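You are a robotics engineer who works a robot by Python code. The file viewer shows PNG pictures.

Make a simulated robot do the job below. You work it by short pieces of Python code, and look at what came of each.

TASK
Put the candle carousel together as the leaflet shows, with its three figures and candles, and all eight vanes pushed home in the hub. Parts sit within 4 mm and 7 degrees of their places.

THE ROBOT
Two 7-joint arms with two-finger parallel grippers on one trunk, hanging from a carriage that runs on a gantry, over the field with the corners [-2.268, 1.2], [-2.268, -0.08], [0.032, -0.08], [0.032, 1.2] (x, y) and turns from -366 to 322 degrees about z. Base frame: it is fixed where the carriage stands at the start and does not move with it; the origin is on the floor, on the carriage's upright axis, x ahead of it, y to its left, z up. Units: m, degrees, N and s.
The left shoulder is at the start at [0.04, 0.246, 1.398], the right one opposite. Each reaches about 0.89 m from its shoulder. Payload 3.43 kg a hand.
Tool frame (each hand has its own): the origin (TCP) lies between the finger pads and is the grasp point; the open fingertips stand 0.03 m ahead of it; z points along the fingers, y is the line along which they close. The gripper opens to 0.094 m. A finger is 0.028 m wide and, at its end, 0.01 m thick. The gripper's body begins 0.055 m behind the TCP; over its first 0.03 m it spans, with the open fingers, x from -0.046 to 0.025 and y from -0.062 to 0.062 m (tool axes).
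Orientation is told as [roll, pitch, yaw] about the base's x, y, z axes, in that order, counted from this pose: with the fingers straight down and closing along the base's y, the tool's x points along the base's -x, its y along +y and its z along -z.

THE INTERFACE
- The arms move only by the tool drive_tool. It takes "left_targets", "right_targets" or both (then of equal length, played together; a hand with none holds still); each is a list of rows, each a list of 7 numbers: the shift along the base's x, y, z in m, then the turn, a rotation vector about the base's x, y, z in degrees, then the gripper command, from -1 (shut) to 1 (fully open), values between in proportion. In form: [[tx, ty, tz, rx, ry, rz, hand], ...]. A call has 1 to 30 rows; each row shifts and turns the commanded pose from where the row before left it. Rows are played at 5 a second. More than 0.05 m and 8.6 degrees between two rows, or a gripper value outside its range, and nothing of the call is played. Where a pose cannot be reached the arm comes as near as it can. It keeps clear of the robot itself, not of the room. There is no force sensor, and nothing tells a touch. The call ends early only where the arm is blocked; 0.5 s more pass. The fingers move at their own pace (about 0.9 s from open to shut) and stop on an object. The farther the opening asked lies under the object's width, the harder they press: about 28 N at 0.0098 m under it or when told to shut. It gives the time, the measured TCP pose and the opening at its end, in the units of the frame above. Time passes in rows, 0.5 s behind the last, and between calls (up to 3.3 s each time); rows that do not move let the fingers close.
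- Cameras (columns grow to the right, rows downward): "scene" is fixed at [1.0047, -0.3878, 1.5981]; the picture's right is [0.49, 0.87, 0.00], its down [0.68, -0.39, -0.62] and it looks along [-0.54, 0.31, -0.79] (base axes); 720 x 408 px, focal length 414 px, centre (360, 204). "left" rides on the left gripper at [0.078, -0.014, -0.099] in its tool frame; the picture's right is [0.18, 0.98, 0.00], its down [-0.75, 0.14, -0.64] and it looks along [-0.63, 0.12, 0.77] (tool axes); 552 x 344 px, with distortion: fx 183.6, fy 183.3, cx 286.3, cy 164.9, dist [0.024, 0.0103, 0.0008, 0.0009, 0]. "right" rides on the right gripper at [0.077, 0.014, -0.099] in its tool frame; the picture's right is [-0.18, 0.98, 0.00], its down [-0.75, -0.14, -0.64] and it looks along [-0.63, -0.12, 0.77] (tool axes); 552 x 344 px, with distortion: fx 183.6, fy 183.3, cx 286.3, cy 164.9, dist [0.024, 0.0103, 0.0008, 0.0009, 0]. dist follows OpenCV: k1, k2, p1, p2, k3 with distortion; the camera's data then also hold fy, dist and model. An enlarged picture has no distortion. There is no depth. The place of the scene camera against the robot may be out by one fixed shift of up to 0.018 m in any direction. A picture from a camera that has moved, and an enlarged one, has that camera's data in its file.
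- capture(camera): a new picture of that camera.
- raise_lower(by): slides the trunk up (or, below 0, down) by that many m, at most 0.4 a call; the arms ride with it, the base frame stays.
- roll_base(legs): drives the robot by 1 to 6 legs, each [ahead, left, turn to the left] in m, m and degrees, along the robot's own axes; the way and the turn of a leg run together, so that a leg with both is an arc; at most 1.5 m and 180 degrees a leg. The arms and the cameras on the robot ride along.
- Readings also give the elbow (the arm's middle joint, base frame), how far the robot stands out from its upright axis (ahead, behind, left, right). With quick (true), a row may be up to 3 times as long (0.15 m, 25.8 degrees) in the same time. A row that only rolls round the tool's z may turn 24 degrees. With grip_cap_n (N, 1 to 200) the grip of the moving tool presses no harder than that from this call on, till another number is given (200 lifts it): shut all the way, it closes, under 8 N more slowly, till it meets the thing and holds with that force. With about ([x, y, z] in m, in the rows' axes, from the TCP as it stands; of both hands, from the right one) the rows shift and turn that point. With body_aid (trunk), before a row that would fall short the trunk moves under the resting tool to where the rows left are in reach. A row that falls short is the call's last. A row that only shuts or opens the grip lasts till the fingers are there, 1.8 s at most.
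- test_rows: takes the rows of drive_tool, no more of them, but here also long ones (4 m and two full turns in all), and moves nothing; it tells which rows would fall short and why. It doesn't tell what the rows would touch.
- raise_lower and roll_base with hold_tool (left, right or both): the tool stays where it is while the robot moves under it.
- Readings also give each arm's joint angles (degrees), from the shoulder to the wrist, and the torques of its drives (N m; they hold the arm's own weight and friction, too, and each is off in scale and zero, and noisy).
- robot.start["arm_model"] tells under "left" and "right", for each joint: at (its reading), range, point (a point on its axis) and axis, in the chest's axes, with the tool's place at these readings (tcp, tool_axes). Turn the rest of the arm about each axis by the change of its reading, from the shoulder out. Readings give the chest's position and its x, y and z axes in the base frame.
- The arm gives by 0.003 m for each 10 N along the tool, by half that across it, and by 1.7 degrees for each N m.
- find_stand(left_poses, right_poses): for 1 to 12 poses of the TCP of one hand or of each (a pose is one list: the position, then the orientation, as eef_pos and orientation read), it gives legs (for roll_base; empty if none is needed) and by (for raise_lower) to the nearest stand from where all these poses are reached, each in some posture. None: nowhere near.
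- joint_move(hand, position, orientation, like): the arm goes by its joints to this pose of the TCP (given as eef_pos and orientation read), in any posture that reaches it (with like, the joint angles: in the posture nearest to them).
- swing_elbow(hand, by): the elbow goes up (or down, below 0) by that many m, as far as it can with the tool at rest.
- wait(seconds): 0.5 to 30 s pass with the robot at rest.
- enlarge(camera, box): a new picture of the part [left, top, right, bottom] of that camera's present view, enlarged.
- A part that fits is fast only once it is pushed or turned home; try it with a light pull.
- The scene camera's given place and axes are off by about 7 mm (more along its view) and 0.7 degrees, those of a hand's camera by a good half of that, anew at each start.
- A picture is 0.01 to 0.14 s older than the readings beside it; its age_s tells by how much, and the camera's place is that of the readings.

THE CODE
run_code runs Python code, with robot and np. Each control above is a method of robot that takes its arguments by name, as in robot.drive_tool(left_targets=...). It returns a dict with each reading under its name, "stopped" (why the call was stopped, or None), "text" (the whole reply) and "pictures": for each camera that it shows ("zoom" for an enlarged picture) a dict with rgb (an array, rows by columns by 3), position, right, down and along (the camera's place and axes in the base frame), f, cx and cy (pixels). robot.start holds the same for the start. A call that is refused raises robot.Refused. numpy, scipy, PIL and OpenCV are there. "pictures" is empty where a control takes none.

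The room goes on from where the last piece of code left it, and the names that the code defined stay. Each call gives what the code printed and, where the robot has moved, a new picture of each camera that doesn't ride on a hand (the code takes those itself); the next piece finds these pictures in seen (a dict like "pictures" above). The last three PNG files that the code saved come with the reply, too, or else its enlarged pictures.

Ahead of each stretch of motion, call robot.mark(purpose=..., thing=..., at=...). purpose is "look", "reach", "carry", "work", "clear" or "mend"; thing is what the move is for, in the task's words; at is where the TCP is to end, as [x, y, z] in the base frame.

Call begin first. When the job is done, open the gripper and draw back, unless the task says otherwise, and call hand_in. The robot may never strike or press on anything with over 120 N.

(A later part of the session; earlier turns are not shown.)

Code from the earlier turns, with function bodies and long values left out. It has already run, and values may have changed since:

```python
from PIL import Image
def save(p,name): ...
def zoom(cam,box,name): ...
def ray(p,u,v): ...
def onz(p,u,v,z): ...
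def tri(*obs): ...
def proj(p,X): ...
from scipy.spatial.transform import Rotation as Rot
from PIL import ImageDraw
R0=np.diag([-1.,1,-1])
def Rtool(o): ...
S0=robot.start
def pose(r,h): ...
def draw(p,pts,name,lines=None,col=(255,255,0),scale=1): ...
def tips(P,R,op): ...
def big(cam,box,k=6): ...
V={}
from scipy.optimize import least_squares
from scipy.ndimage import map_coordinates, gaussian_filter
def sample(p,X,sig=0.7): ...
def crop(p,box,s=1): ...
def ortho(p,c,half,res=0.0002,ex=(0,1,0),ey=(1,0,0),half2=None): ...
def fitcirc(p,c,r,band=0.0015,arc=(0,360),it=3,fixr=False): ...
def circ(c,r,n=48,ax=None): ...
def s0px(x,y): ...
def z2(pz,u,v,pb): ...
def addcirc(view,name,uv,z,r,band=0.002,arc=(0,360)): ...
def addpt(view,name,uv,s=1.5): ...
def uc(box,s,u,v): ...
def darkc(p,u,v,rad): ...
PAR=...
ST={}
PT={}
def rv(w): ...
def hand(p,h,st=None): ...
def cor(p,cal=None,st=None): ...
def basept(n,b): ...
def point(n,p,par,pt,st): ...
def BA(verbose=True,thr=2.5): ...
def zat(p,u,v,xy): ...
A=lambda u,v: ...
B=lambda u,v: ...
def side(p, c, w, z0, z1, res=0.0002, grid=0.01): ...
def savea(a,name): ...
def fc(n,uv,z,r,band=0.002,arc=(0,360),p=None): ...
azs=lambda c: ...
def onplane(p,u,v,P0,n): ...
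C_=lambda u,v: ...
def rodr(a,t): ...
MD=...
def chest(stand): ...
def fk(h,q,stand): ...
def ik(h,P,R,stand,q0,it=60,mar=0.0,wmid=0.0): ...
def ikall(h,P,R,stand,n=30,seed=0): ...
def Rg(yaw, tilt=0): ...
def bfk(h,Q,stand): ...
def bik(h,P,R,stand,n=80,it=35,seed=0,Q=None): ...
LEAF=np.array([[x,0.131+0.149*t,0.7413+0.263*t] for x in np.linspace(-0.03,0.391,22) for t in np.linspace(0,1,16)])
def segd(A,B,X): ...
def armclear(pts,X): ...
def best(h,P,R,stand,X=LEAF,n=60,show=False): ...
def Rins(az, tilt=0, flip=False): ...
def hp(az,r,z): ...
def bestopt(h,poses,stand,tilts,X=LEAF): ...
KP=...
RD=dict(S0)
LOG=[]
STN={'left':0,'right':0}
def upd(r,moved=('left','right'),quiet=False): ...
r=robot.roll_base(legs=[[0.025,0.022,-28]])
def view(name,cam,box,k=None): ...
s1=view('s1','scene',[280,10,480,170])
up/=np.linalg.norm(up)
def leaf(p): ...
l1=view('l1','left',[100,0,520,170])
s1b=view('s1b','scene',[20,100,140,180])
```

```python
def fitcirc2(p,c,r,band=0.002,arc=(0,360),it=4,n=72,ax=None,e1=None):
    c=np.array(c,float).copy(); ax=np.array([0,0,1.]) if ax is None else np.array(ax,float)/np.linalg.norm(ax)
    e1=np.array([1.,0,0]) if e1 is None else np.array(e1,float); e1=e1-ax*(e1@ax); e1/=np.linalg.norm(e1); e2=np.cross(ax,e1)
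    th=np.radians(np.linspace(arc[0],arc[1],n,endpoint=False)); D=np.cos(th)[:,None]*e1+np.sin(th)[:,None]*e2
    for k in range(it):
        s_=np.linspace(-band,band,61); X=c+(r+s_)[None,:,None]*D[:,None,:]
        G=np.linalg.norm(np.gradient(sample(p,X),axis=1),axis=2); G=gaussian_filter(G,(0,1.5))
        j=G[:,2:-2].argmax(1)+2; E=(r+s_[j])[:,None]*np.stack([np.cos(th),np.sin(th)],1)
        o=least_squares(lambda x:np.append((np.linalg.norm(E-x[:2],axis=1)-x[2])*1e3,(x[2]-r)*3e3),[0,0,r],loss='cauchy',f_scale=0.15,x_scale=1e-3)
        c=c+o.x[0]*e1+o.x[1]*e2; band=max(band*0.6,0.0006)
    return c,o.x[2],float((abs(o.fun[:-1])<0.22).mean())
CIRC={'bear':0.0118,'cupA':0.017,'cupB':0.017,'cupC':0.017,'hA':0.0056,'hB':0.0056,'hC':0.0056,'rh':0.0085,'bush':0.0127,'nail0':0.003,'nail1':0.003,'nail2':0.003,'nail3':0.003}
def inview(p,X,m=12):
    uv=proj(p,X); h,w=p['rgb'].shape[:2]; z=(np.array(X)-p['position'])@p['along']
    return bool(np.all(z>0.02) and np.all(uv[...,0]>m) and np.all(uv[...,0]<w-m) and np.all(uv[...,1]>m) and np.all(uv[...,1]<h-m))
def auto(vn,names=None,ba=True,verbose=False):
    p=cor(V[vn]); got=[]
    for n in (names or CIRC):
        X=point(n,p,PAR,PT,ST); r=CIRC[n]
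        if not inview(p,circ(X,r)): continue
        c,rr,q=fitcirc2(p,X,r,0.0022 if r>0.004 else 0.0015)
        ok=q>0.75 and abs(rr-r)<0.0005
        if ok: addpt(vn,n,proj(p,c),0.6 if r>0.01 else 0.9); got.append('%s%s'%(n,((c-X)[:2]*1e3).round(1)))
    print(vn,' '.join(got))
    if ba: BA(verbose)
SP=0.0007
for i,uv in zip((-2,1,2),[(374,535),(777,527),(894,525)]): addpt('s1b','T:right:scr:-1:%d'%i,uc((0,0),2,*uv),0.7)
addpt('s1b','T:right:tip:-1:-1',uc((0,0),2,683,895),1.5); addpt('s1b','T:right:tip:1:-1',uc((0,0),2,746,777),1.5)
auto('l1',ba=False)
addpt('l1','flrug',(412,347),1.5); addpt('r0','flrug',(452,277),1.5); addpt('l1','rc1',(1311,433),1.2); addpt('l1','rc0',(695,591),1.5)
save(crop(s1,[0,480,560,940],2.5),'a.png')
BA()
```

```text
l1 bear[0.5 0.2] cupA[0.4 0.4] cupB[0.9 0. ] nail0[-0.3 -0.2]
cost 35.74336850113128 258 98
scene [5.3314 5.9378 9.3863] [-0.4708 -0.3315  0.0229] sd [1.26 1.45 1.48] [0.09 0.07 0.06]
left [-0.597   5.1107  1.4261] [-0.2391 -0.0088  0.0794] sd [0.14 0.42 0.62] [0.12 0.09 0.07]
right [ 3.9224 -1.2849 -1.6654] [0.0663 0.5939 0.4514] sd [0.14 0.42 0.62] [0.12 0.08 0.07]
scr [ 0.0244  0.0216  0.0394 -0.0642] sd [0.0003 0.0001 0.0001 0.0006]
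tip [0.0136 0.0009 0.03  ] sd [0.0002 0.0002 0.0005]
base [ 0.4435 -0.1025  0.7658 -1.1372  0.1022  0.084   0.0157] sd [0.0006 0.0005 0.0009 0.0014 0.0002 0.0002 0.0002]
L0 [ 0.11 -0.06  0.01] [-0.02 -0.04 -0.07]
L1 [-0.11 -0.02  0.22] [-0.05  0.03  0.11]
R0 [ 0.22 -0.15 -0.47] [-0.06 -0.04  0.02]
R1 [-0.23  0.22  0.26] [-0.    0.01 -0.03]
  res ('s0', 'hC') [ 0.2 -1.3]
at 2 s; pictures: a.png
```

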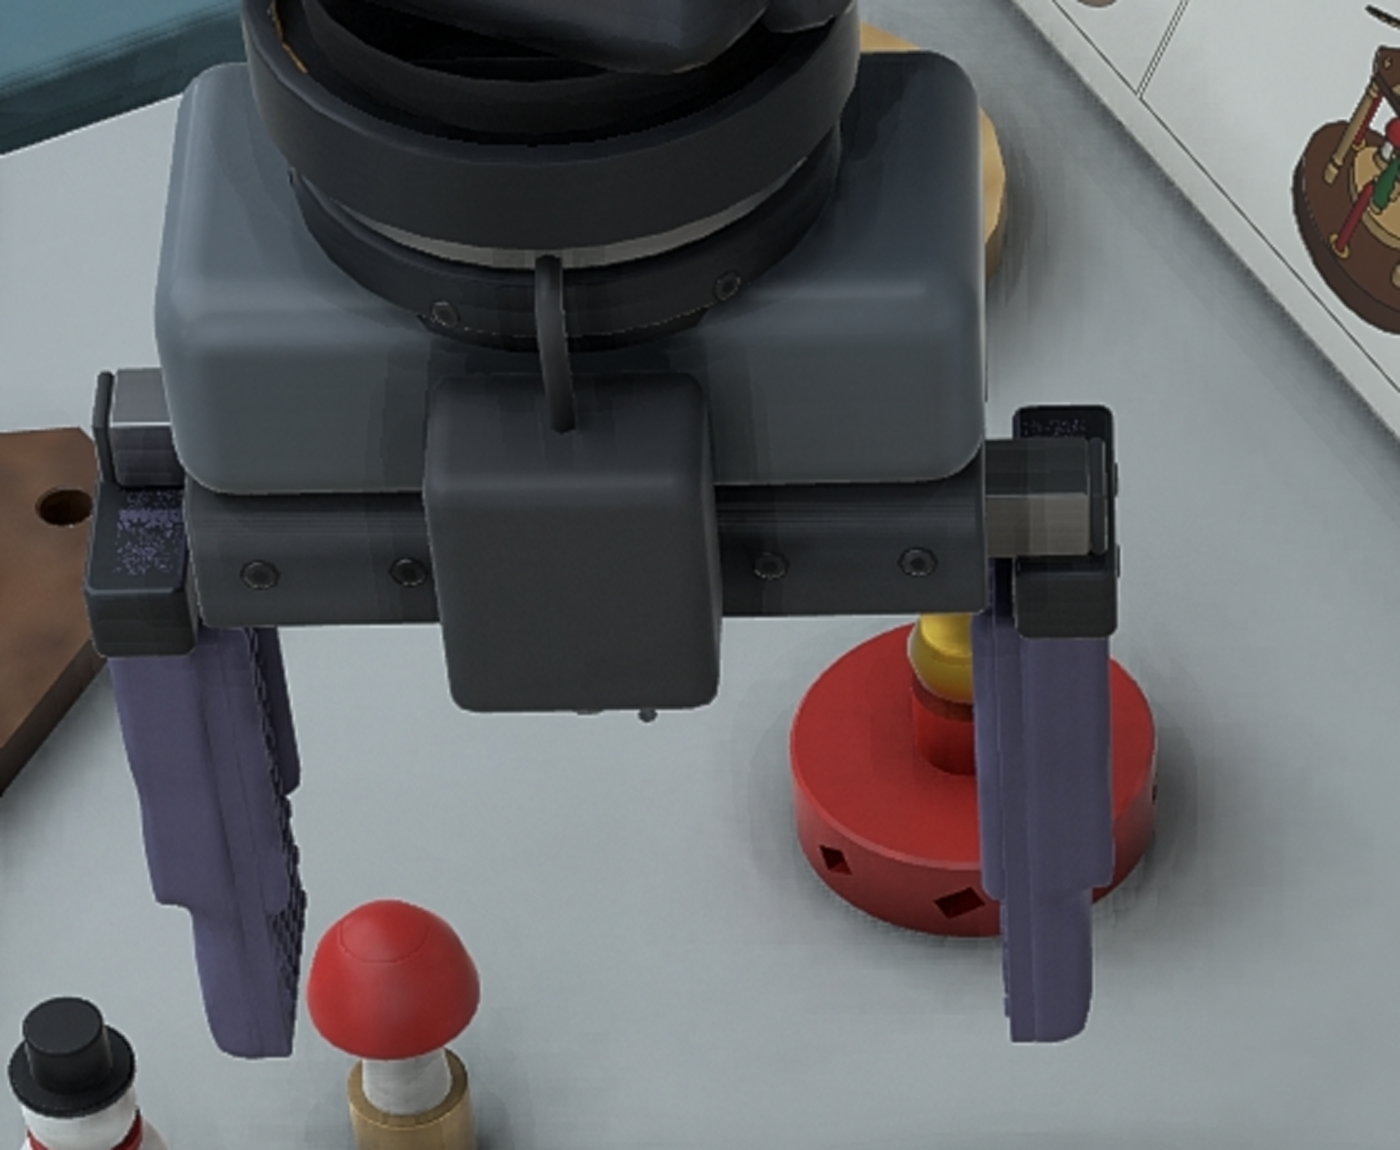

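```python
for i,uv in zip((-2,-1,1,2),[(260,574),(408,571),(769,565),(917,562)]): addpt('s1','T:left:scr:-1:%d'%i,uc((0,480),2.5,*uv),0.7)
addpt('s1','T:left:tip:-1:-1',uc((0,480),2.5,292,1057),1.5); addpt('s1','T:left:tip:-1:1',uc((0,480),2.5,1011,1041),1.5)
BA(False)
from scipy.ndimage import gaussian_filter1d
from scipy.spatial.transform import Slerp
GR={'left':1.0,'right':1.0}
def gw(w): return float(np.clip(2*w/0.094-1,-1,1))
def now(h):
    P,R=pose(RD,h); d=ST.get(h[0].upper()+str(STN[h]),np.zeros(6)); return P+d[:3],rv(d[3:])@R
def stand():
    c=RD['chest position']; a=np.array(RD['chest axes']); return (c[0],c[1],np.degrees(np.arctan2(a[0][1],a[0][0])),c[2])
def plan(h,W,vmax=0.04,blend=0.02,start=None,acc=0.014,n=None,vend=None,g0=None):
    """W: list of (P,R,g); None keeps the last. Returns list of (P,R,g) per row, start included."""
    P0,Rr=start or now(h); Ps=[np.array(P0,float)];Rs=[Rr];Gs=[GR[h] if g0 is None else g0]
    for w in W:
        w=list(w)+[None]*(3-len(w))
        Ps.append(Ps[-1] if w[0] is None else np.array(w[0],float)); Rs.append(Rs[-1] if w[1] is None else w[1]); Gs.append(Gs[-1] if w[2] is None else w[2])
    k=0.04/np.radians(7.6); ds=0.0005; D=[];Qs=[];G=[]
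    for i in range(len(W)):
        w=Rot.from_matrix(Rs[i+1]@Rs[i].T).as_rotvec(); L=max(np.linalg.norm(Ps[i+1]-Ps[i]),np.linalg.norm(w)*k,ds); m=max(1,int(round(L/ds))); t=np.arange(m)/m
        D.append(Ps[i]+t[:,None]*(Ps[i+1]-Ps[i])); Qs.append((Rot.from_rotvec(t[:,None]*w)*Rot.from_matrix(Rs[i])).as_quat()); G.append(Gs[i]+t*(Gs[i+1]-Gs[i]))
    D=np.vstack(D+[Ps[-1][None]]); Q=np.vstack(Qs+[Rot.from_matrix(Rs[-1]).as_quat()[None]]); G=np.concatenate(G+[[Gs[-1]]])
    for i in range(1,len(Q)):
        if Q[i]@Q[i-1]<0: Q[i]=-Q[i]
    if len(W)>1 and blend>0:
        def sm(A):
            m=min(len(A)-1,int(4*blend/ds)); B=np.vstack([2*A[0]-A[m:0:-1],A,2*A[-1]-A[-2:-m-2:-1]]); out=A.copy()
            # the rounding narrows toward both ends, so that starts and landings stay straight
            for i in range(len(A)):
                wd=min(blend/ds,i/2.2,(len(A)-1-i)/2.2)
                if wd>=1:
                    j=np.arange(-int(wd*1.5),int(wd*1.5)+1); ww=np.cos(j/(wd*1.5+1)*np.pi/2)**2; out[i]=(ww@A[i+j])/ww.sum()
            return out
        D=sm(D);Q=sm(Q);Q/=np.linalg.norm(Q,axis=1)[:,None]
    RR=Rot.from_quat(Q); seg=np.maximum(np.linalg.norm(np.diff(D,axis=0),axis=1),(RR[1:]*RR[:-1].inv()).magnitude()*k)+1e-9; S=np.concatenate([[0],np.cumsum(seg)]); L=S[-1]
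    N=1
    def prof(N): 
        i=np.arange(N); return np.minimum(np.minimum(acc*(i+0.7),(vend or acc)*(N-1-i+0.6)),vmax)
    while prof(N).sum()<L: N+=1
    N=max(N,n or 0); v=prof(N); sv=np.concatenate([[0],np.cumsum(v)])*L/v.sum(); idx=np.interp(sv,S,np.arange(len(S))); out=[]
    for x in idx:
        i=min(int(x),len(S)-2); f=x-i; q=Q[i]*(1-f)+Q[i+1]*f; out.append((D[i]*(1-f)+D[i+1]*f,Rot.from_quat(q).as_matrix(),float(G[i]*(1-f)+G[i+1]*f)))
    return out
def rows(T): return [[*map(float,T[i+1][0]-T[i][0]),*map(float,np.degrees(Rot.from_matrix(T[i+1][1]@T[i][1].T).as_rotvec())),T[i+1][2]] for i in range(len(T)-1)]
def sim(h,T,q=None,st=None,X=None,show=True,wmid=0.0):
    q=np.array(RD[h+'_joint angles'] if q is None else q,float); st=st or stand(); m=MD[h]; out=[]
    for i,(P,R,g) in enumerate(T):
        for f in ([0.33,0.66,1] if i else [1]):
            Pp=P if not i else T[i-1][0]*(1-f)+P*f; Rp=R if not i else rv(f*Rot.from_matrix(R@T[i-1][1].T).as_rotvec())@T[i-1][1]
            q,e,pts=ik(h,Pp,Rp,st,q,it=30 if wmid==0 else 6,wmid=wmid)
        out.append((q.copy(),e,pts))
    cl=armclear(np.array([o[2] for o in out]),LEAF if X is None else X)
    if show: print(h,'rows',len(T)-1,'maxerr %.4f'%max(o[1] for o in out),'q',q.round(0),'elbow',out[-1][2][3].round(3),'min margin',np.min([np.minimum(o[0]-m['rng'][:,0],m['rng'][:,1]-o[0]) for o in out[1:]],0).round(0),'clear %.3f'%cl.min())
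    return out
def args(T):
    Rw={h:rows(t) for h,t in T.items()}; n=max(len(a) for a in Rw.values())
    for h in Rw: Rw[h]+= [[0,0,0,0,0,0,Rw[h][-1][6]]]*(n-len(Rw[h]))
    return Rw,n
def test(**T):
    Rw,n=args(T)
    if n>30:
        k=int(np.ceil(n/30)); Rw,n=args({h:(t[::k]+([t[-1]] if (len(t)-1)%k else [])) for h,t in T.items()})
    print('test:',robot.test_rows(**{h+'_targets':a for h,a in Rw.items()})['text'])
def run(kw={},quiet=False,**T):
    Rw,n=args(T); m=int(np.ceil(n/30)); cuts=[round(n*i/m) for i in range(m+1)]
    for a,b in zip(cuts,cuts[1:]):
        r=robot.drive_tool(**{h+'_targets':x[a:b] for h,x in Rw.items()},**kw)
        for h in Rw: GR[h]=Rw[h][b-1][6]
        upd(r,tuple(Rw),quiet or b<n)
        if r['stopped'] or 'short' in r['text']: print(r['text']); break
    for h,t in T.items():
        P,R=pose(RD,h); print(h,'off target mm',((P-t[-1][0])*1e3).round(1),'deg',np.degrees(Rot.from_matrix(R@t[-1][1].T).as_rotvec()).round(2))
    return r
SH=np.array([0.7125,0.0003]); Rs_=Rg(-28,10)
G=np.array([SH[0],SH[1],0.953])
pre=G-0.035*Rs_[:,2]+0.035*Rs_[:,0]; print(pre)
T=plan('left',[(pre+0.05*Rs_[:,0]+[0,0,0.02],Rs_,gw(0.05)),(pre,Rs_,gw(0.045))])
sim('left',T); test(left=T)
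```

```text
[0.6767 0.0193 0.9814]
left rows 11 maxerr 0.0001 q [ 20.   1.   9.  87.  -4. -97.  -5.] elbow [0.314 0.154 1.091] min margin [ 77.  17. 124.  41.  79.   0. 148.] clear 0.069
test: left hand would fall short: row 4, 5, 6, 7, 8 (row 4: the arm would meet the robot's body; short by 0.032 m and 1.0 degrees; another posture of the arm reaches the last pose; with body_aid the robot looks for a place from which the rows are in reach)
at 2 s; pictures: scene
```

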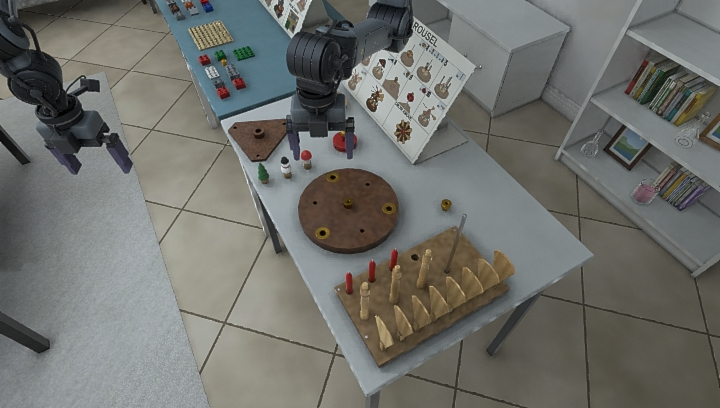

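```python
def eul(R): return [float(a) for a in Rot.from_matrix(R@R0).as_euler('xyz',degrees=True)]
def bend(pts,R): 
    f=pts[...,4,:]-pts[...,3,:]; f=f/np.linalg.norm(f,axis=-1,keepdims=True); return np.degrees(np.arccos(f@R[:,2]))
def postures(h,P,R,st=None,n=300,k=12):
    Q,pts,mar=bik(h,np.array(P,float),R,st or stand(),n); o=np.argsort(Q[:,2]); 
    for i in o[np.linspace(0,len(o)-1,min(k,len(o))).astype(int)]: print(Q[i].round(0),'elb',pts[i,3].round(3),'mar %.0f bend %.0f'%(mar[i].min(),bend(pts[i],R)))
    return Q,pts,mar
pre=G-0.04*Rs_[:,2]+0.05*Rs_[:,0]; print(pre)
Q,pts,mar=postures('left',pre,Rs_)
print(); postures('left',(0.4435,-0.1025,1.0),Rg(-50,10));
```

```text
[0.6629 0.0267 0.9837]
[ 105.   33. -147.   89.  -36.    5.  147.] elb [0.517 0.225 1.447] mar 0 bend 37
[ 104.   34. -146.   89.  -37.    4.  146.] elb [0.517 0.228 1.444] mar 1 bend 38
[ 64.  46. -76.  82. -73. -22. 119.] elb [0.492 0.298 1.293] mar 11 bend 72
[ 49.  41. -49.  78. -84. -36. 112.] elb [0.468 0.289 1.234] mar 0 bend 81
[ 48.  40. -47.  78. -84. -37. 111.] elb [0.467 0.288 1.231] mar 0 bend 81
[  28.   12.  -19.   78.   84. -107.  -69.] elb [0.369 0.18  1.117] mar 0 bend 86
[ 19.   5.  -2.  89.  32. -99. -31.] elb [0.316 0.172 1.089] mar 16 bend 92
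[ 18.  -0.  12.  91. -13. -99.   1.] elb [0.301 0.154 1.086] mar 16 bend 92
[  22.   -3.   22.   87.  -46. -100.   24.] elb [0.312 0.134 1.095] mar 15 bend 91
[  30.   -6.   35.   78.  -84. -107.   52.] elb [0.342 0.103 1.119] mar 0 bend 86
[ 104.  -16.  146.   89.   35.    5. -163.] elb [ 0.433 -0.008  1.455] mar 1 bend 37
[ 104.  -16.  146.   89.   35.    5. -163.] elb [ 0.433 -0.008  1.455] mar 1 bend 37

[ 112.    7. -146.  113.  -31.   -7.  164.] elb [0.476 0.079 1.5  ] mar 1 bend 31
[ 112.    7. -146.  113.  -31.   -7.  164.] elb [0.476 0.079 1.5  ] mar 1 bend 31
[ 70.  30. -91. 108. -79. -28. 143.] elb [0.504 0.202 1.294] mar 5 bend 77
[ 64.  30. -83. 107. -84. -31. 141.] elb [0.494 0.206 1.268] mar 0 bend 81
[ 64.  30. -83. 107. -84. -31. 141.] elb [0.494 0.206 1.267] mar 0 bend 82
[  24.   19.  -59.  109.   75. -115.  -36.] elb [0.351 0.217 1.104] mar 0 bend 90
[  20.   17.  -54.  110.   68. -113.  -33.] elb [0.332 0.218 1.094] mar 2 bend 92
[   4.    4.  -29.  114.   16. -106.   -8.] elb [0.228 0.199 1.062] mar 9 bend 99
[  -0.   -4.  -17.  114.  -12. -106.    6.] elb [0.189 0.168 1.061] mar 9 bend 99
[  -1.  -16.   -4.  112.  -45. -108.   23.] elb [0.16  0.115 1.073] mar 7 bend 97
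[   1.  -23.    4.  111.  -61. -111.   31.] elb [0.151 0.08  1.086] mar 0 bend 94
[   1.  -23.    4.  111.  -61. -111.   31.] elb [0.151 0.08  1.086] mar 0 bend 94
at 2 s; pictures: none, as the robot has not moved
```

```python
def jpath(h,q1,q0=None,n=11):
    q0=np.array(RD[h+'_joint angles'] if q0 is None else q0,float); Qs=q0+np.linspace(0,1,n)[:,None]*(np.array(q1)-q0); p,r,pts,_=bfk(h,Qs,stand())
    for i in range(n): print(p[i].round(3),'dir',r[i][:,2].round(2),'cam',(p[i]+r[i]@[0.078,0,-0.099]).round(3),'elb',pts[i,3].round(2),'bend %.0f'%bend(pts[i],r[i]))
q1,e,_=ik('left',pre,Rs_,stand(),[72,46,-88,85,-66,-15,125]); print(q1,e); jpath('left',q1)
```

```text
[ 72.2151  46.5471 -89.6509  82.8941 -67.3665 -16.1067 123.199 ] 3.721990621893478e-06
[ 0.458 -0.161  1.017] dir [ 0. -0. -1.] cam [ 0.389 -0.124  1.116] elb [0.25 0.11 1.08] bend 109
[ 0.499 -0.19   1.033] dir [ 0.26 -0.06 -0.96] cam [ 0.409 -0.146  1.109] elb [0.3  0.12 1.09] bend 99
[ 0.53  -0.218  1.048] dir [ 0.44 -0.15 -0.88] cam [ 0.429 -0.163  1.101] elb [0.33 0.13 1.11] bend 89
[ 0.552 -0.24   1.057] dir [ 0.55 -0.25 -0.8 ] cam [ 0.45  -0.174  1.091] elb [0.37 0.15 1.12] bend 79
[ 0.567 -0.25   1.056] dir [ 0.58 -0.34 -0.74] cam [ 0.47  -0.174  1.078] elb [0.4  0.16 1.15] bend 71
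[ 0.582 -0.247  1.046] dir [ 0.56 -0.41 -0.72] cam [ 0.49  -0.162  1.064] elb [0.43 0.18 1.17] bend 64
[ 0.598 -0.225  1.028] dir [ 0.51 -0.42 -0.75] cam [ 0.512 -0.136  1.051] elb [0.46 0.2  1.2 ] bend 59
[ 0.617 -0.185  1.008] dir [ 0.44 -0.39 -0.81] cam [ 0.533 -0.096  1.042] elb [0.48 0.22 1.23] bend 57
[ 0.637 -0.126  0.991] dir [ 0.36 -0.31 -0.88] cam [ 0.553 -0.046  1.041] elb [0.49 0.24 1.26] bend 57
[ 0.654 -0.054  0.982] dir [ 0.27 -0.2  -0.94] cam [0.57  0.012 1.049] elb [0.5  0.27 1.29] bend 61
[0.663 0.027 0.984] dir [ 0.15 -0.08 -0.98] cam [0.58  0.071 1.068] elb [0.5  0.3  1.32] bend 67
at 2 s; pictures: none, as the robot has not moved
```

```python
robot.mark(purpose='reach',thing='shaft',at=[float(a) for a in G])
r=robot.joint_move(hand='left',position=[float(a) for a in pre],orientation=eul(Rs_),like=[float(a) for a in q1]); upd(r,('left',))
print(pre,eul(Rs_),fk('left',RD['left_joint angles'],stand())[0])
l2=view('l2','left',[130,0,440,200]); auto('l2',ba=False)
draw(l2,[(SH[0],SH[1],0.976),(SH[0],SH[1],0.7615)],'a.png',tips(*now('left'),0.094))
s2=view('s2','scene',[340,10,480,140]); savea(leaf(s2),'b.png')
```

```text
left [0.6631, 0.0259, 0.9828] [-0.3, -9.7, -28.1] op 0.0938 q [69.8, 46.3, -85.8, 81.9, -68.8, -17.3, 121.6] elb [0.4979, 0.294, 1.3136] tq [18.33, 3.21, 10.45, 1.28, 0.38, -0.31, 0.15]
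t 4.9 chest [0.0285, 0.0146, 1.4004] [0.0277, 0.0189, -28.1]
[0.6629 0.0267 0.9837] [0.0, -9.99999999999999, -28.000000000000004] [0.6635 0.0261 0.9845]
l2 rh[-0.4 -0.5] nail0[-0.4 -0.5] nail3[-0.7 -0.6]
at 5 s; pictures: scene, a.png, b.png
```

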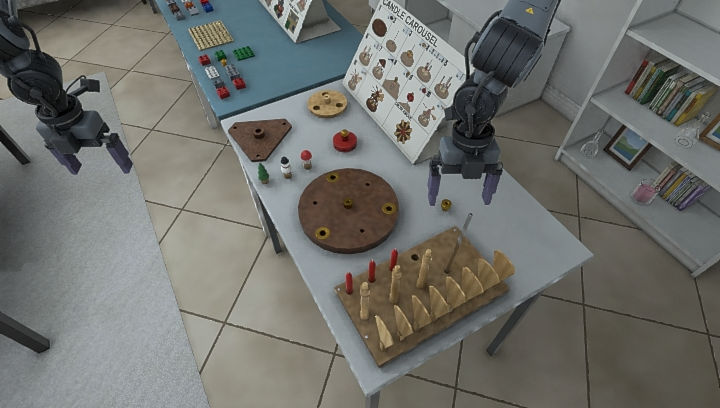

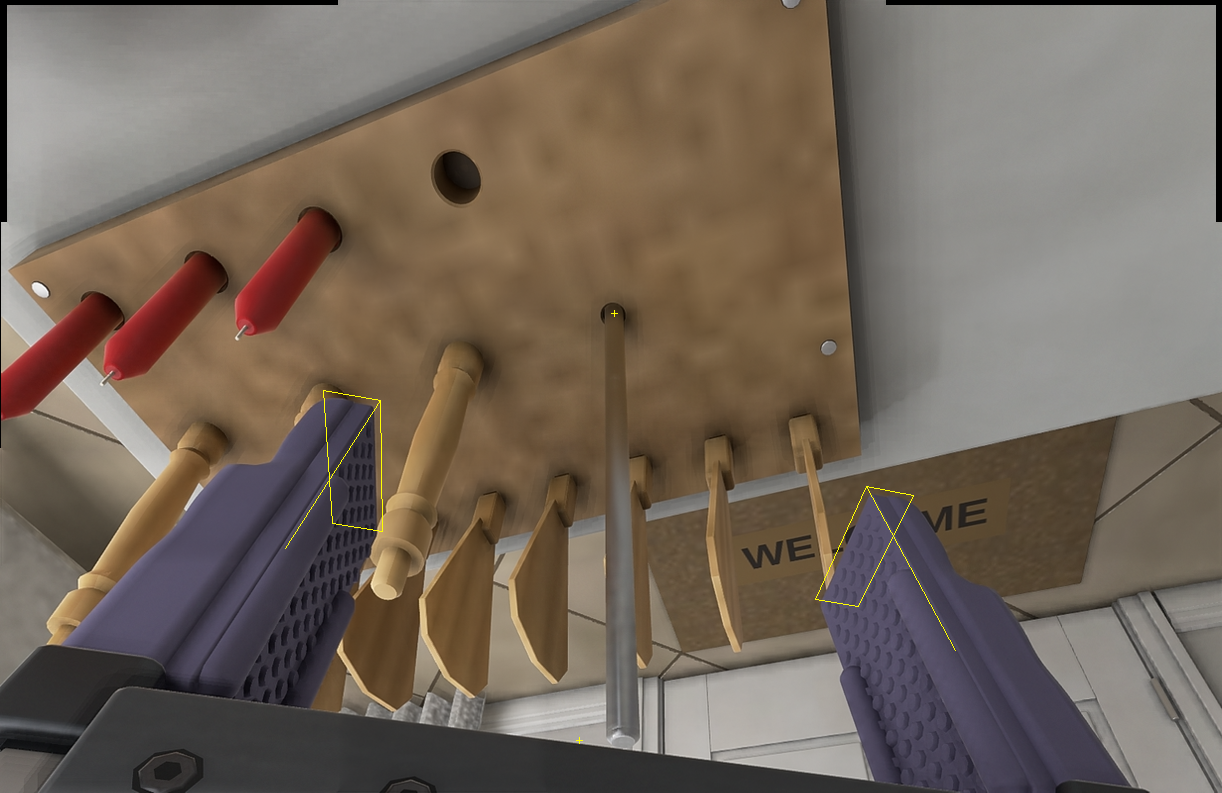

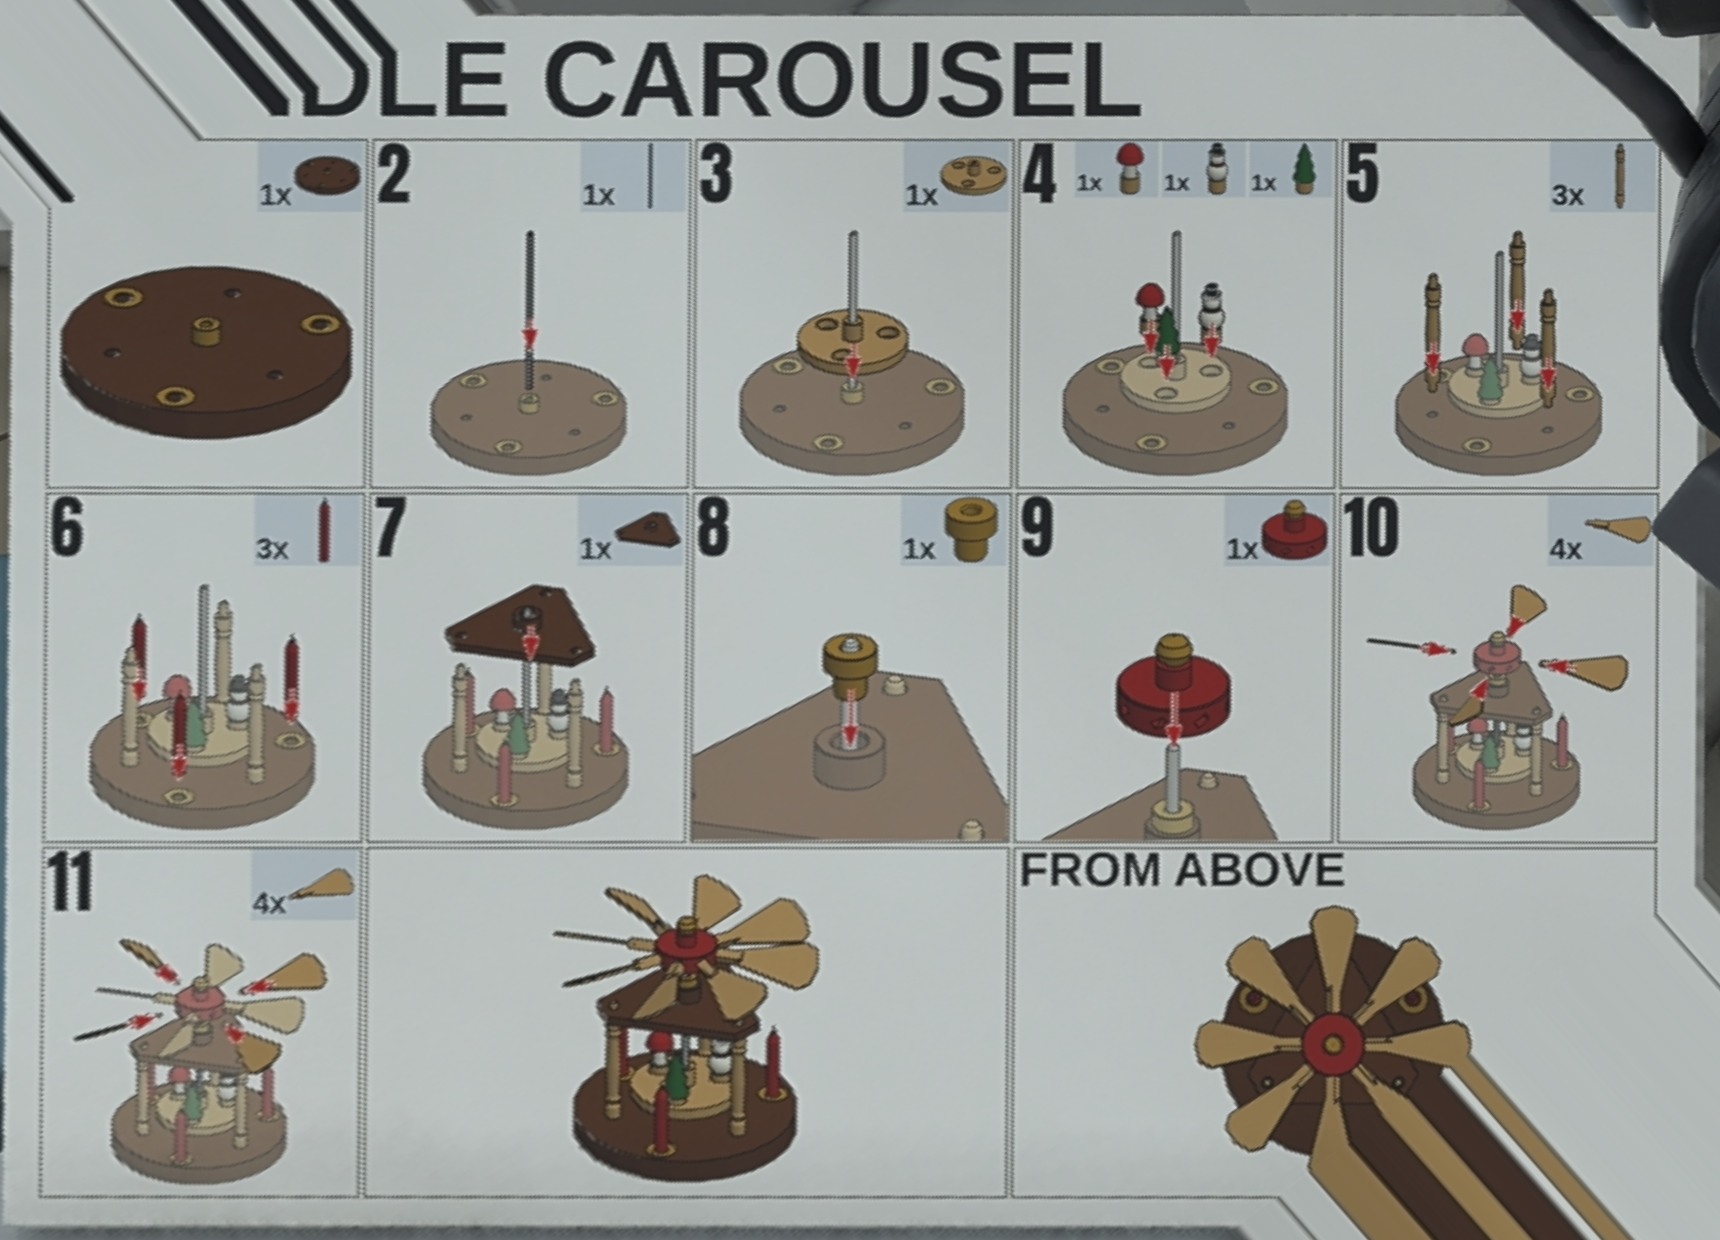

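```python
def samp2(p,uv,sig=0.7):
    key='_g%.1f'%sig
    if key not in p or p[key].shape[:2]!=p['rgb'].shape[:2]: p[key]=gaussian_filter(p['rgb'].astype(np.float32),(sig,sig,0))
    return np.stack([map_coordinates(p[key][...,c],[uv[...,1],uv[...,0]],order=1,mode='nearest') for c in range(3)],-1)
def frame(ax):
    ax=np.array(ax,float)/np.linalg.norm(ax); e1=np.array([1.,0,0]) if abs(ax[0])<0.9 else np.array([0,1.,0]); e1=e1-ax*(e1@ax); e1/=np.linalg.norm(e1); return e1,np.cross(ax,e1),ax
def E_side(p,O,ax,s0,s1,r0,r1=None,n=12,sides=(1,-1)):
    ax=ax/np.linalg.norm(ax); r1=r0 if r1 is None else r1; t=np.linspace(0,1,n); C=O+(s0+t*(s1-s0))[:,None]*ax; rr=r0+t*(r1-r0); X=[];T=[]
    d=p['position']-C; d=d-(d@ax)[:,None]*ax; L=np.linalg.norm(d,axis=1); d/=L[:,None]; e=np.cross(ax,d); c=np.clip(rr/L,0,0.99)
    for sg in sides: X.append(C+rr[:,None]*(c[:,None]*d+sg*np.sqrt(1-c*c)[:,None]*e)); T.append(np.tile(ax,(n,1)))
    return np.vstack(X),np.vstack(T)
def E_rim(p,O,ax,s,r,arc=(0,360),n=24):
    # arc is counted from the side that faces the camera
    ax=ax/np.linalg.norm(ax); C=O+s*ax; d=p['position']-C; d=d-(d@ax)*ax; d/=np.linalg.norm(d); e=np.cross(ax,d); th=np.radians(np.linspace(*arc,n,endpoint=(arc[1]-arc[0]<360)))
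    return C+r*(np.cos(th)[:,None]*d+np.sin(th)[:,None]*e),-np.sin(th)[:,None]*d+np.cos(th)[:,None]*e
def E_seg(A,B,n=8,m=0.1):
    A,B=np.array(A,float),np.array(B,float); t=np.linspace(m,1-m,n); return A+t[:,None]*(B-A),np.tile((B-A)/np.linalg.norm(B-A),(n,1))
def cat(L): return np.vstack([a[0] for a in L]),np.vstack([a[1] for a in L])
def track(model,x0,views,prior,bands=(2.0,1.2,0.7,0.5),verbose=True,gmin=1.0,xp=None):
    """model(x,p,i)->(points,tangents); bands in mm"""
    x=np.array(x0,float); xp=x.copy() if xp is None else np.array(xp,float); prior=np.array(prior,float)
    for band in bands:
        M=[]
        for i,p in enumerate(views):
            X,Tn=model(x,p,i); uv=proj(p,X); t=proj(p,X+1e-4*Tn)-uv; t/=np.linalg.norm(t,axis=1)[:,None]+1e-12; nn=np.stack([-t[:,1],t[:,0]],1)
            pxmm=p['f']*1e-3/((X-p['position'])@p['along']); bp=np.maximum(band*pxmm,2.0); sv=np.linspace(-1,1,41)
            I=0
            for dt in (-1,0,1): I=I+samp2(p,uv[:,None]+dt*t[:,None]+(bp[:,None]*sv)[...,None]*nn[:,None])/3
            I=np.sqrt(I+8)*12
            Gd=np.linalg.norm(np.gradient(I,axis=1),axis=2)/(bp[:,None]/20); Gw=Gd*np.exp(-sv**2*0.7); j=Gw[:,1:-1].argmax(1)+1; a=np.arange(len(j))
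            for _ in range(3): j=np.clip(j+np.where(Gd[a,np.minimum(j+1,40)]>Gd[a,j],1,np.where(Gd[a,j-1]>Gd[a,j],-1,0)),1,39)
            h,w=p['rgb'].shape[:2]; ok=(Gd[a,j]>gmin)&(j>1)&(j<39)&(uv[:,0]>6)&(uv[:,0]<w-6)&(uv[:,1]>10)&(uv[:,1]<h-6)
            M.append((uv+(bp*sv[j])[:,None]*nn,nn,ok,np.minimum(1,Gd[a,j]/5)**0.5))
        def f(x,parts=False):
            r=[(((proj(p,model(x,p,i)[0])-m[0])*m[1]).sum(1)*m[3])[m[2]]/0.5 for i,(p,m) in enumerate(zip(views,M))]
            return r if parts else np.concatenate(r)
        for _ in range(6):
            r=f(x); J=np.stack([(f(x+np.eye(len(x))[k]*prior[k]*1e-3)-r)/1e-3 for k in range(len(x))],1); w=1/(1+(r/(1.0+band))**2)
            H=(J*w[:,None]).T@J+np.eye(len(x)); x=x-prior*np.linalg.solve(H,(J*w[:,None]).T@r+(x-xp)/prior)
    sd=np.sqrt(np.diag(np.linalg.inv(H)))*prior
    if verbose: print('fit',x.round(5),'sd*1e3',(sd*1e3).round(2),'inliers',['%d/%d'%((abs(a)<2).sum(),len(m[2])) for a,m in zip(f(x,True),M)])
    return x
def show(model,x,views,name,pad=40,size=800,extra=None,gain=1.0):
    ims=[]
    for i,p in enumerate(views):
        X=model(x,p,i)[0]
        if extra is not None: X=np.vstack([X,extra])
        uv=proj(p,X); h,w=p['rgb'].shape[:2]; lo=np.maximum(uv.min(0)-pad,0); hi=np.minimum(uv.max(0)+pad,[w,h]); sc=min(size/(hi[1]-lo[1]),1900/len(views)/(hi[0]-lo[0]),8)
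        q=crop(p,[*lo,*hi],sc); im=Image.fromarray(np.clip(q['rgb']*float(gain),0,255).astype(np.uint8)); d=ImageDraw.Draw(im); uv=proj(q,X); n=len(X)-(0 if extra is None else len(extra))
        for k,(u,v) in enumerate(uv): d.ellipse([u-1,v-1,u+1,v+1],fill=(0,255,0) if k<n else (0,255,255))
        a=np.array(im); ims.append(np.pad(a,((0,size+2-a.shape[0]),(0,4),(0,0))))
    savea(np.hstack(ims),name)
addpt('l2','wick1',(102,384),1.2); addpt('l2','wick2',(237,339),1.2); addpt('l2','rc0',(8,270),1.5); addpt('l2','rc3',(860,455),1.5); addpt('l2','ptop2',(386,586),1.2)
s2b=view('s2b','scene',[420,150,510,280]); BA(); l2=cor(V['l2']); s2b=cor(V['s2b'])
save(crop(s2b,[0,0,720,780],1.6),'a.png')
```

```text
cost 37.61340422228102 295 107
scene [5.2692 6.4305 9.9222] [-0.4418 -0.3391  0.0302] sd [1.04 1.33 1.24] [0.08 0.06 0.05]
left [-0.5883  5.1023  1.5556] [-0.2463 -0.0227  0.08  ] sd [0.12 0.4  0.55] [0.11 0.07 0.06]
right [ 3.9243 -1.2682 -1.548 ] [0.0821 0.5977 0.448 ] sd [0.14 0.41 0.56] [0.12 0.08 0.07]
scr [ 0.0243  0.0216  0.0394 -0.0641] sd [0.0003 0.0001 0.0001 0.0006]
tip [0.0136 0.0009 0.03  ] sd [0.0002 0.0002 0.0005]
base [ 0.4434 -0.1027  0.766  -1.1373  0.1021  0.0839  0.0156] sd [0.0005 0.0004 0.0008 0.0013 0.0002 0.0002 0.0002]
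L0 [ 0.11 -0.26 -0.09] [-0.03 -0.02 -0.07]
L1 [-0.41 -0.03  0.55] [-0.06  0.    0.1 ]
L2 [ 0.14  0.19 -0.12] [ 0.02 -0.02 -0.  ]
R0 [ 0.33 -0.15 -0.49] [-0.06 -0.03  0.02]
R1 [-0.19  0.24  0.19] [-0.    0.02 -0.03]
  res ('s0', 'hC') [ 0.2 -1.2]
at 5 s; pictures: a.png
```

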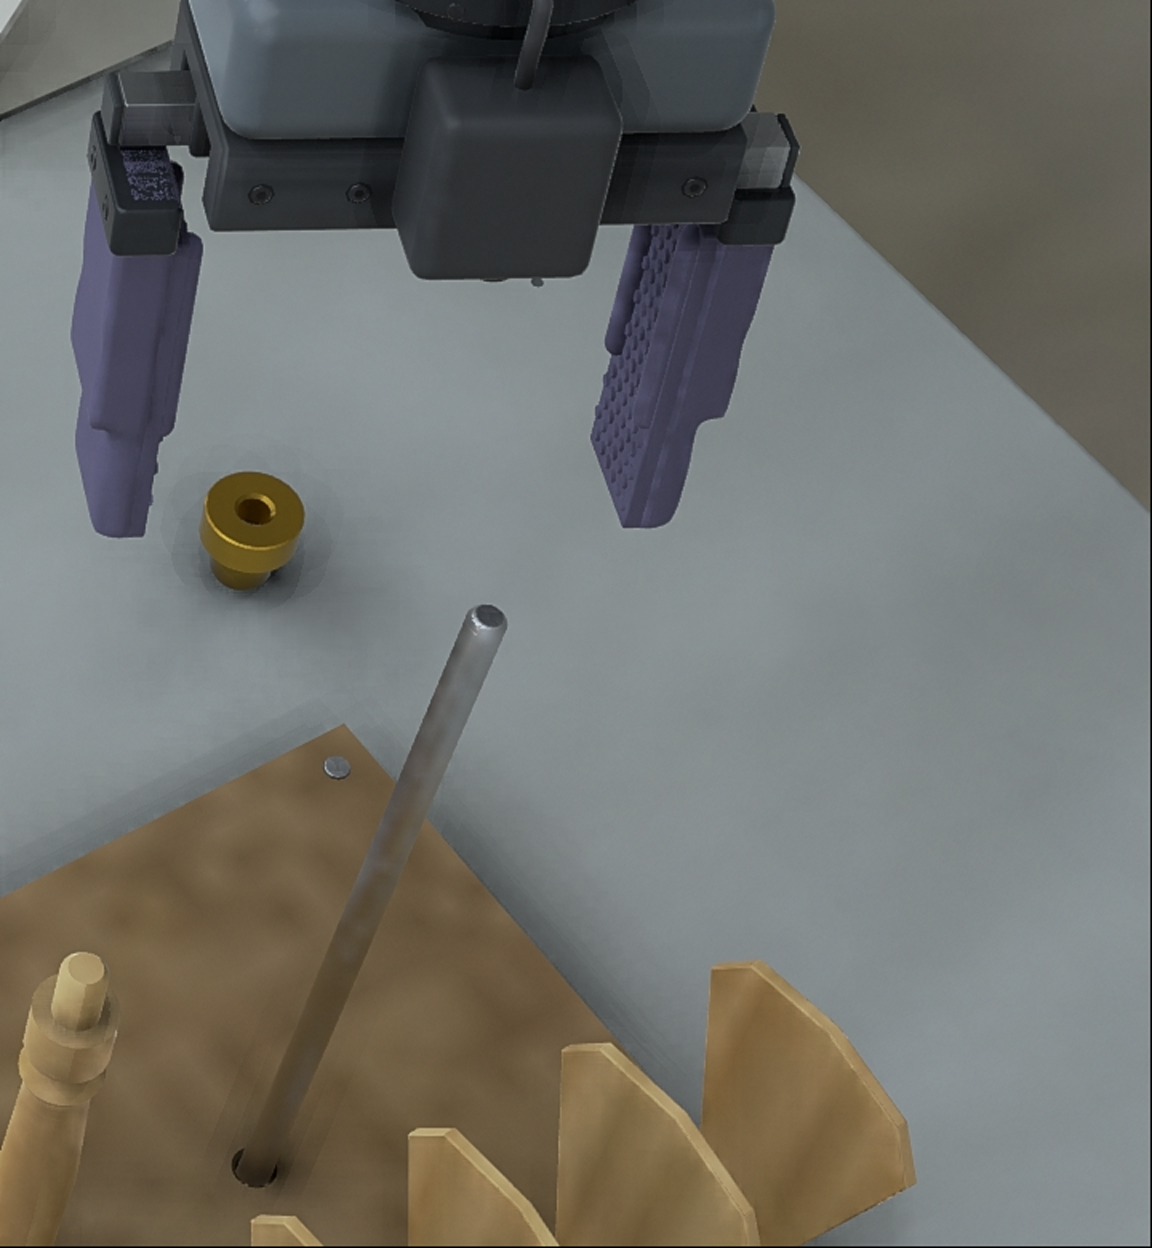

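```python
for i,uv in zip((-2,-1,2),[(261,194),(358,192),(694,186)]): addpt('s2b','T:left:scr:-1:%d'%i,uc((0,0),1.6,*uv),0.7)
addpt('s2b','T:left:tip:-1:-1',uc((0,0),1.6,144,537),1.5); addpt('s2b','T:left:tip:-1:1',uc((0,0),1.6,623,527),1.5); addpt('s2b','T:left:tip:1:1',uc((0,0),1.6,590,439),1.5)
addpt('s0','ptop2',A(856,372),1.0); addpt('r0','ptop2',(1517,843),2.0)
BA(False); l2=cor(V['l2']); s2b=cor(V['s2b']); s=cor(V['s0'])
top,e=tri((l2,622,741),(s2b,*uc((0,0),1.6,488,616))); print(top,e)
def m_shaft(x,p,i):
    O=x[:3]; ax=np.array([x[3],x[4],1.]); 
    return cat([E_side(p,O,ax,-0.205,-0.005,0.004,n=25),E_rim(p,O,ax,0,0.003,(90,270),8)])
xs=track(m_shaft,[*top,*((top[:2]-SH)/0.214)],[l2,s2b],[.002,.002,.002,.02,.02]); show(m_shaft,xs,[l2,s2b],'a.png')
```

```text
[0.716  0.0099 0.9758] [0.1627 0.1627]
fit [0.7155 0.0105 0.9767 0.0151 0.0467] sd*1e3 [0.08 0.06 0.1  0.78 0.55] inliers ['53/58', '51/58']
at 5 s; pictures: a.png
```

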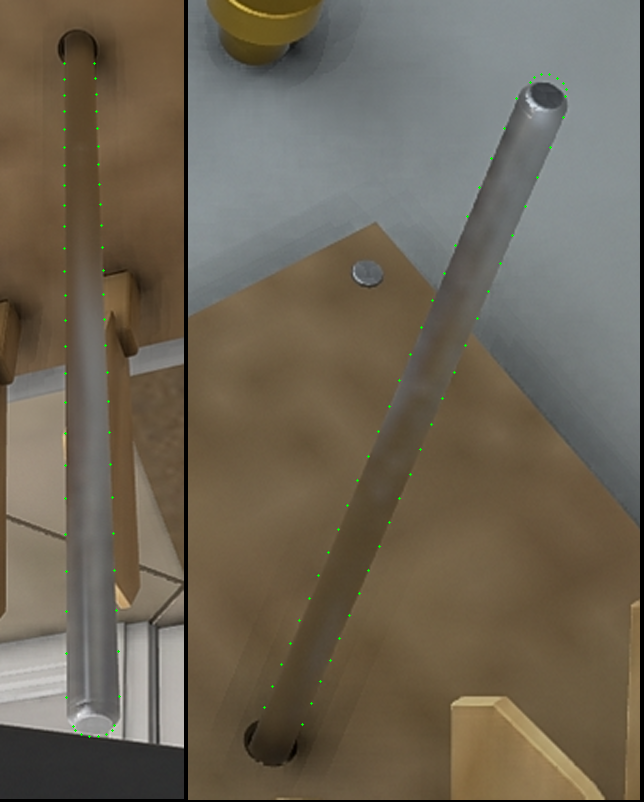

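```python
def align(a,b):
    a=np.array(a,float)/np.linalg.norm(a); b=np.array(b,float)/np.linalg.norm(b); w=np.cross(a,b); sn=np.linalg.norm(w)
    return np.eye(3) if sn<1e-9 else rv(w/sn*np.arctan2(sn,a@b))
EZ=np.array([0,0,1.])
axs_=np.array([0.0163,0.0455,1.]); axs_/=np.linalg.norm(axs_)
Gs=np.array([0.7158,0.0101,0.976])-0.025*axs_; Rgs=align(EZ,axs_)@Rs_
T=plan('left',[(Gs-0.008*Rgs[:,2]+0.022*Rgs[:,0],Rgs,gw(0.05)),(Gs,Rgs,gw(0.04))],acc=0.009,blend=0.01)
T+= [(Gs,Rgs,gw(0.04)),(Gs,Rgs,-1.0)]
sim('left',T); test(left=T)
robot.mark(purpose='reach',thing='shaft',at=[float(a) for a in Gs])
run(left=T);
l3=view('l3','left',[220,0,360,170]); s3=view('s3','scene',[420,170,510,280])
def m_sh2(x,p,i):
    O=x[:3]; ax=np.array([x[3],x[4],1.]); 
    return cat([E_side(p,O,ax,-0.205,-0.08,0.004,n=25)])
xs2=track(m_sh2,[0.7158,0.0101,0.976,0.0163,0.0455],[l3,s3],[.002,.002,.0001,.02,.02]); show(m_sh2,xs2,[l3,s3],'a.png',extra=[Gs])
```

```text
left rows 8 maxerr 0.0001 q [ 69.  38. -87.  62. -62. -11. 110.] elbow [0.503 0.249 1.3  ] min margin [101.  61.  60.  60.  16.  98.  51.] clear 0.251
test: every row is in reach
left [0.7147, 0.0096, 0.9523] [-2.4, -10.8, -27.7] op 0.0074 q [68.7, 38.5, -86.2, 62.9, -62.5, -12.0, 110.6] elb [0.5026, 0.2526, 1.3008] tq [18.98, 4.6, 9.79, 0.95, 0.48, -0.31, 0.1]
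t 7.5 chest [0.0285, 0.0146, 1.4004] [0.0277, 0.0189, -28.1]
left off target mm [-0.7  0.6  1.3] deg [ 0.14 -0.54 -0.12]
fit [0.7142 0.0103 0.976  0.0108 0.0419] sd*1e3 [0.21 0.14 0.1  1.47 0.98] inliers ['49/50', '49/50']
at 7 s; pictures: scene, a.png
```

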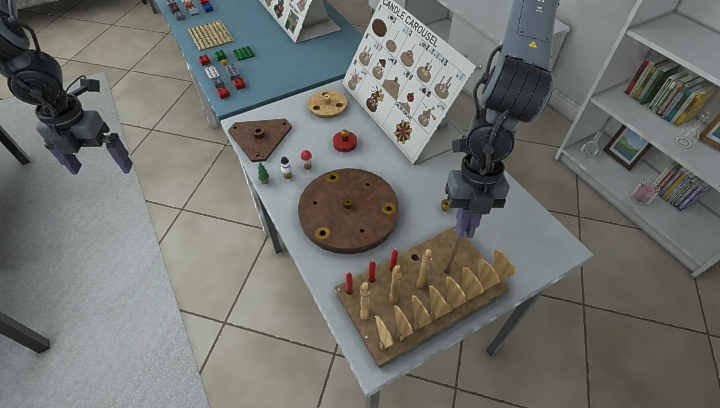

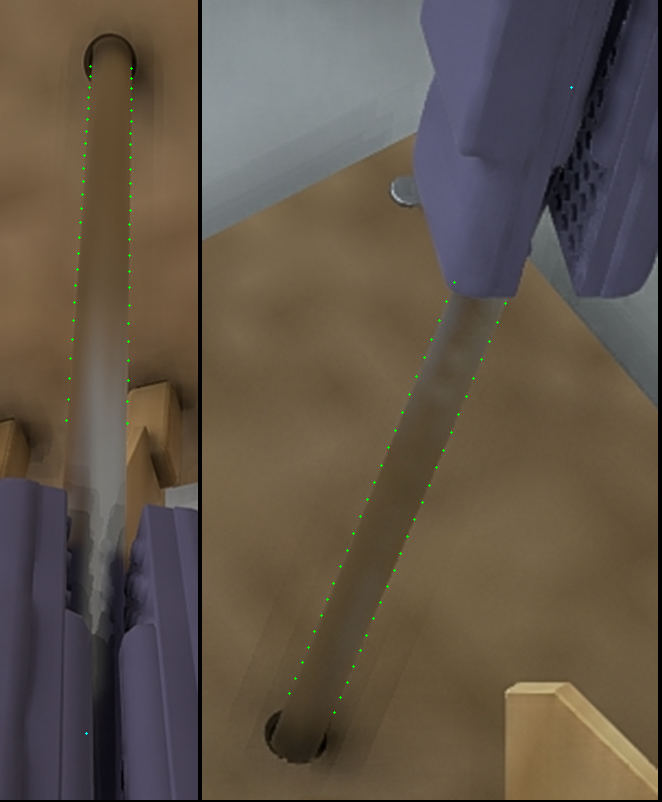

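```python
def intool(h,O,ax):
    P,R=now(h); return R.T@(np.array(O)-P),R.T@(np.array(ax)/np.linalg.norm(ax))
def place(o,a,target,Rnom,ax=EZ):
    # hand pose that brings the held point o to target, with the held axis a along ax, near Rnom
    R=align(Rnom@a,ax)@Rnom; return np.array(target)-R@o,R
ax=np.array([xs2[3],xs2[4],1.]); tip=xs2[:3]-ax*(0.976-0.7413)
o_,a_=intool('left',tip,ax); print(o_,a_)
BEAR=basept('bear',PAR['base']); print(BEAR)
Ph,Rh=place(o_,a_,BEAR+[0,0,0.007],Rg(-28,10))
P,R=now('left'); axn=ax/np.linalg.norm(ax)
T=plan('left',[(P+0.075*axn,R),(Ph+[0,0,0.035],Rh),(Ph,Rh)],blend=0.02,acc=0.01)
for t in T: print((t[0]+t[1]@o_).round(3),end=' ')
sim('left',T); test(left=T)
```

```text
[ 0.038  -0.0008  0.2078] [-0.1774  0.0009 -0.9841]
[ 0.4433 -0.1029  0.7818]
[0.712 0.    0.741] [0.712 0.001 0.748] [0.712 0.001 0.764] [0.712 0.003 0.79 ] [ 0.698 -0.002  0.816] [ 0.663 -0.016  0.818] [ 0.629 -0.03   0.819] [ 0.594 -0.043  0.82 ] [ 0.559 -0.057  0.821] [ 0.524 -0.071  0.821] [ 0.49  -0.085  0.822] [ 0.458 -0.097  0.823] [ 0.443 -0.103  0.81 ] [ 0.443 -0.103  0.795] [ 0.443 -0.103  0.789] left rows 14 maxerr 0.0001 q [ 73.  27. -94. 107. -81. -28. 169.] elbow [0.505 0.182 1.304] min margin [94. 50. 53. 35.  0. 87.  1.] clear 0.250
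test: every row is in reach
at 7 s; pictures: scene
```

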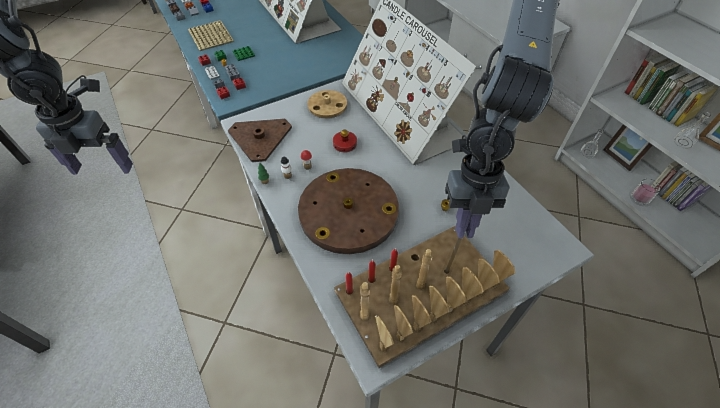

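```python
Ph,Rh=place(o_,a_,BEAR+[0,0,0.007],Rg(-60,10))
T=plan('left',[(P+0.075*axn,R),(Ph+[0,0,0.035],Rh),(Ph,Rh)],blend=0.02,acc=0.01)
sim('left',T); test(left=T)
robot.mark(purpose='carry',thing='shaft',at=[float(a) for a in Ph-[0,0,0.035]])
run(left=T)
def boxfor(cam,pts,pad=8):
    if cam=='scene': p=cor(dict(S0['pictures']['scene'],cam='scene')); uv=proj(p,np.array(pts)); W,H=720,408
    else:
        P,R=now(cam); c=NOM[cam]; p=dict(position=P+R@c[0],right=R@c[1][:,0],down=R@c[1][:,1],along=R@c[1][:,2],f=1,cx=0,cy=0); xy=proj(p,np.array(pts)); r2=(xy**2).sum(1,keepdims=True)
        uv=xy*(1+0.024*r2+0.0103*r2*r2)*183.5+[286.3,164.9]; W,H=552,344
    lo=np.clip(uv.min(0)-pad,0,[W,H]); hi=np.clip(uv.max(0)+pad,0,[W,H]); tw,th=W/6,H/6
    for k,t in enumerate((tw,th)):
        if hi[k]-lo[k]<t: m=np.clip((hi[k]+lo[k])/2,t/2,(W,H)[k]-t/2); lo[k],hi[k]=m-t/2,m+t/2
    return [lo[0],lo[1],hi[0],hi[1]]
def setnom():
    global NOM; NOM={}
    for h,v in (('left','l0'),('right','r0')):
        p=cor(V[v]); P,R=hand(p,h); NOM[h]=(R.T@(p['position']-P),R.T@np.stack([p['right'],p['down'],p['along']],1))
setnom()
def look(name,cam,pts,pad=8,k=6): return view(name,cam,boxfor(cam,pts,pad),k)
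ring=circ(BEAR-[0,0,0.016],0.122,12)
l4=look('l4','left',ring[ring[:,0]>0.37],k=5); s4=look('s4','scene',[BEAR,BEAR+[0,0,0.2]],15)
auto('l4'); l4=cor(V['l4']); s4=cor(V['s4'])
P,R=now('left'); tip=P+R@o_; ax=R@a_
def m_tip(x,p,i):
    O=x[:3]; ax=np.array([x[3],x[4],1.]); return cat([E_side(p,O,ax,0.012,0.15,0.004,n=25)])
xt=track(m_tip,[*tip,ax[0],ax[1]],[l4,s4],[.002,.002,.00001,.02,.02]); print(tip,ax)
show(m_tip,xt,[l4,s4],'a.png',extra=circ(BEAR,0.0118,16))
show(lambda x,p,i:(circ(BEAR,0.0118,16),0),xt,[l4,s4],'b.png',extra=[xt[:3]],pad=25)
```

```text
left rows 14 maxerr 0.0001 q [ 69.  31. -89. 108. -77. -27. 130.] elbow [0.502 0.21  1.29 ] min margin [96. 54. 58. 34.  3. 88. 39.] clear 0.249
test: every row is in reach
left [0.4439, -0.1031, 0.9991] [-0.3, -10.1, -59.8] op 0.0073 q [81.1, 29.9, -104.0, 109.5, -67.5, -20.5, 135.0] elb [0.517, 0.1995, 1.337] tq [16.74, 0.96, 11.3, 1.6, 0.37, -0.34, 0.1]
t 10.5 chest [0.0294, 0.015, 1.3953] [0.0277, 0.0189, -28.1]
left off target mm [-0.2  0.  -0.9] deg [-0.07  0.36  0.15]
l4 bear[ 0.1 -1. ] cupA[ 0.4 -1.5]
fit [ 0.4432 -0.1038  0.7874  0.0068 -0.0026] sd*1e3 [0.14 0.14 0.01 1.48 1.48] inliers ['48/50', '47/50']
[ 0.4417 -0.1026  0.7874] [0.0065 0.0001 1.    ]
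at 11 s; pictures: scene, a.png, b.png
```

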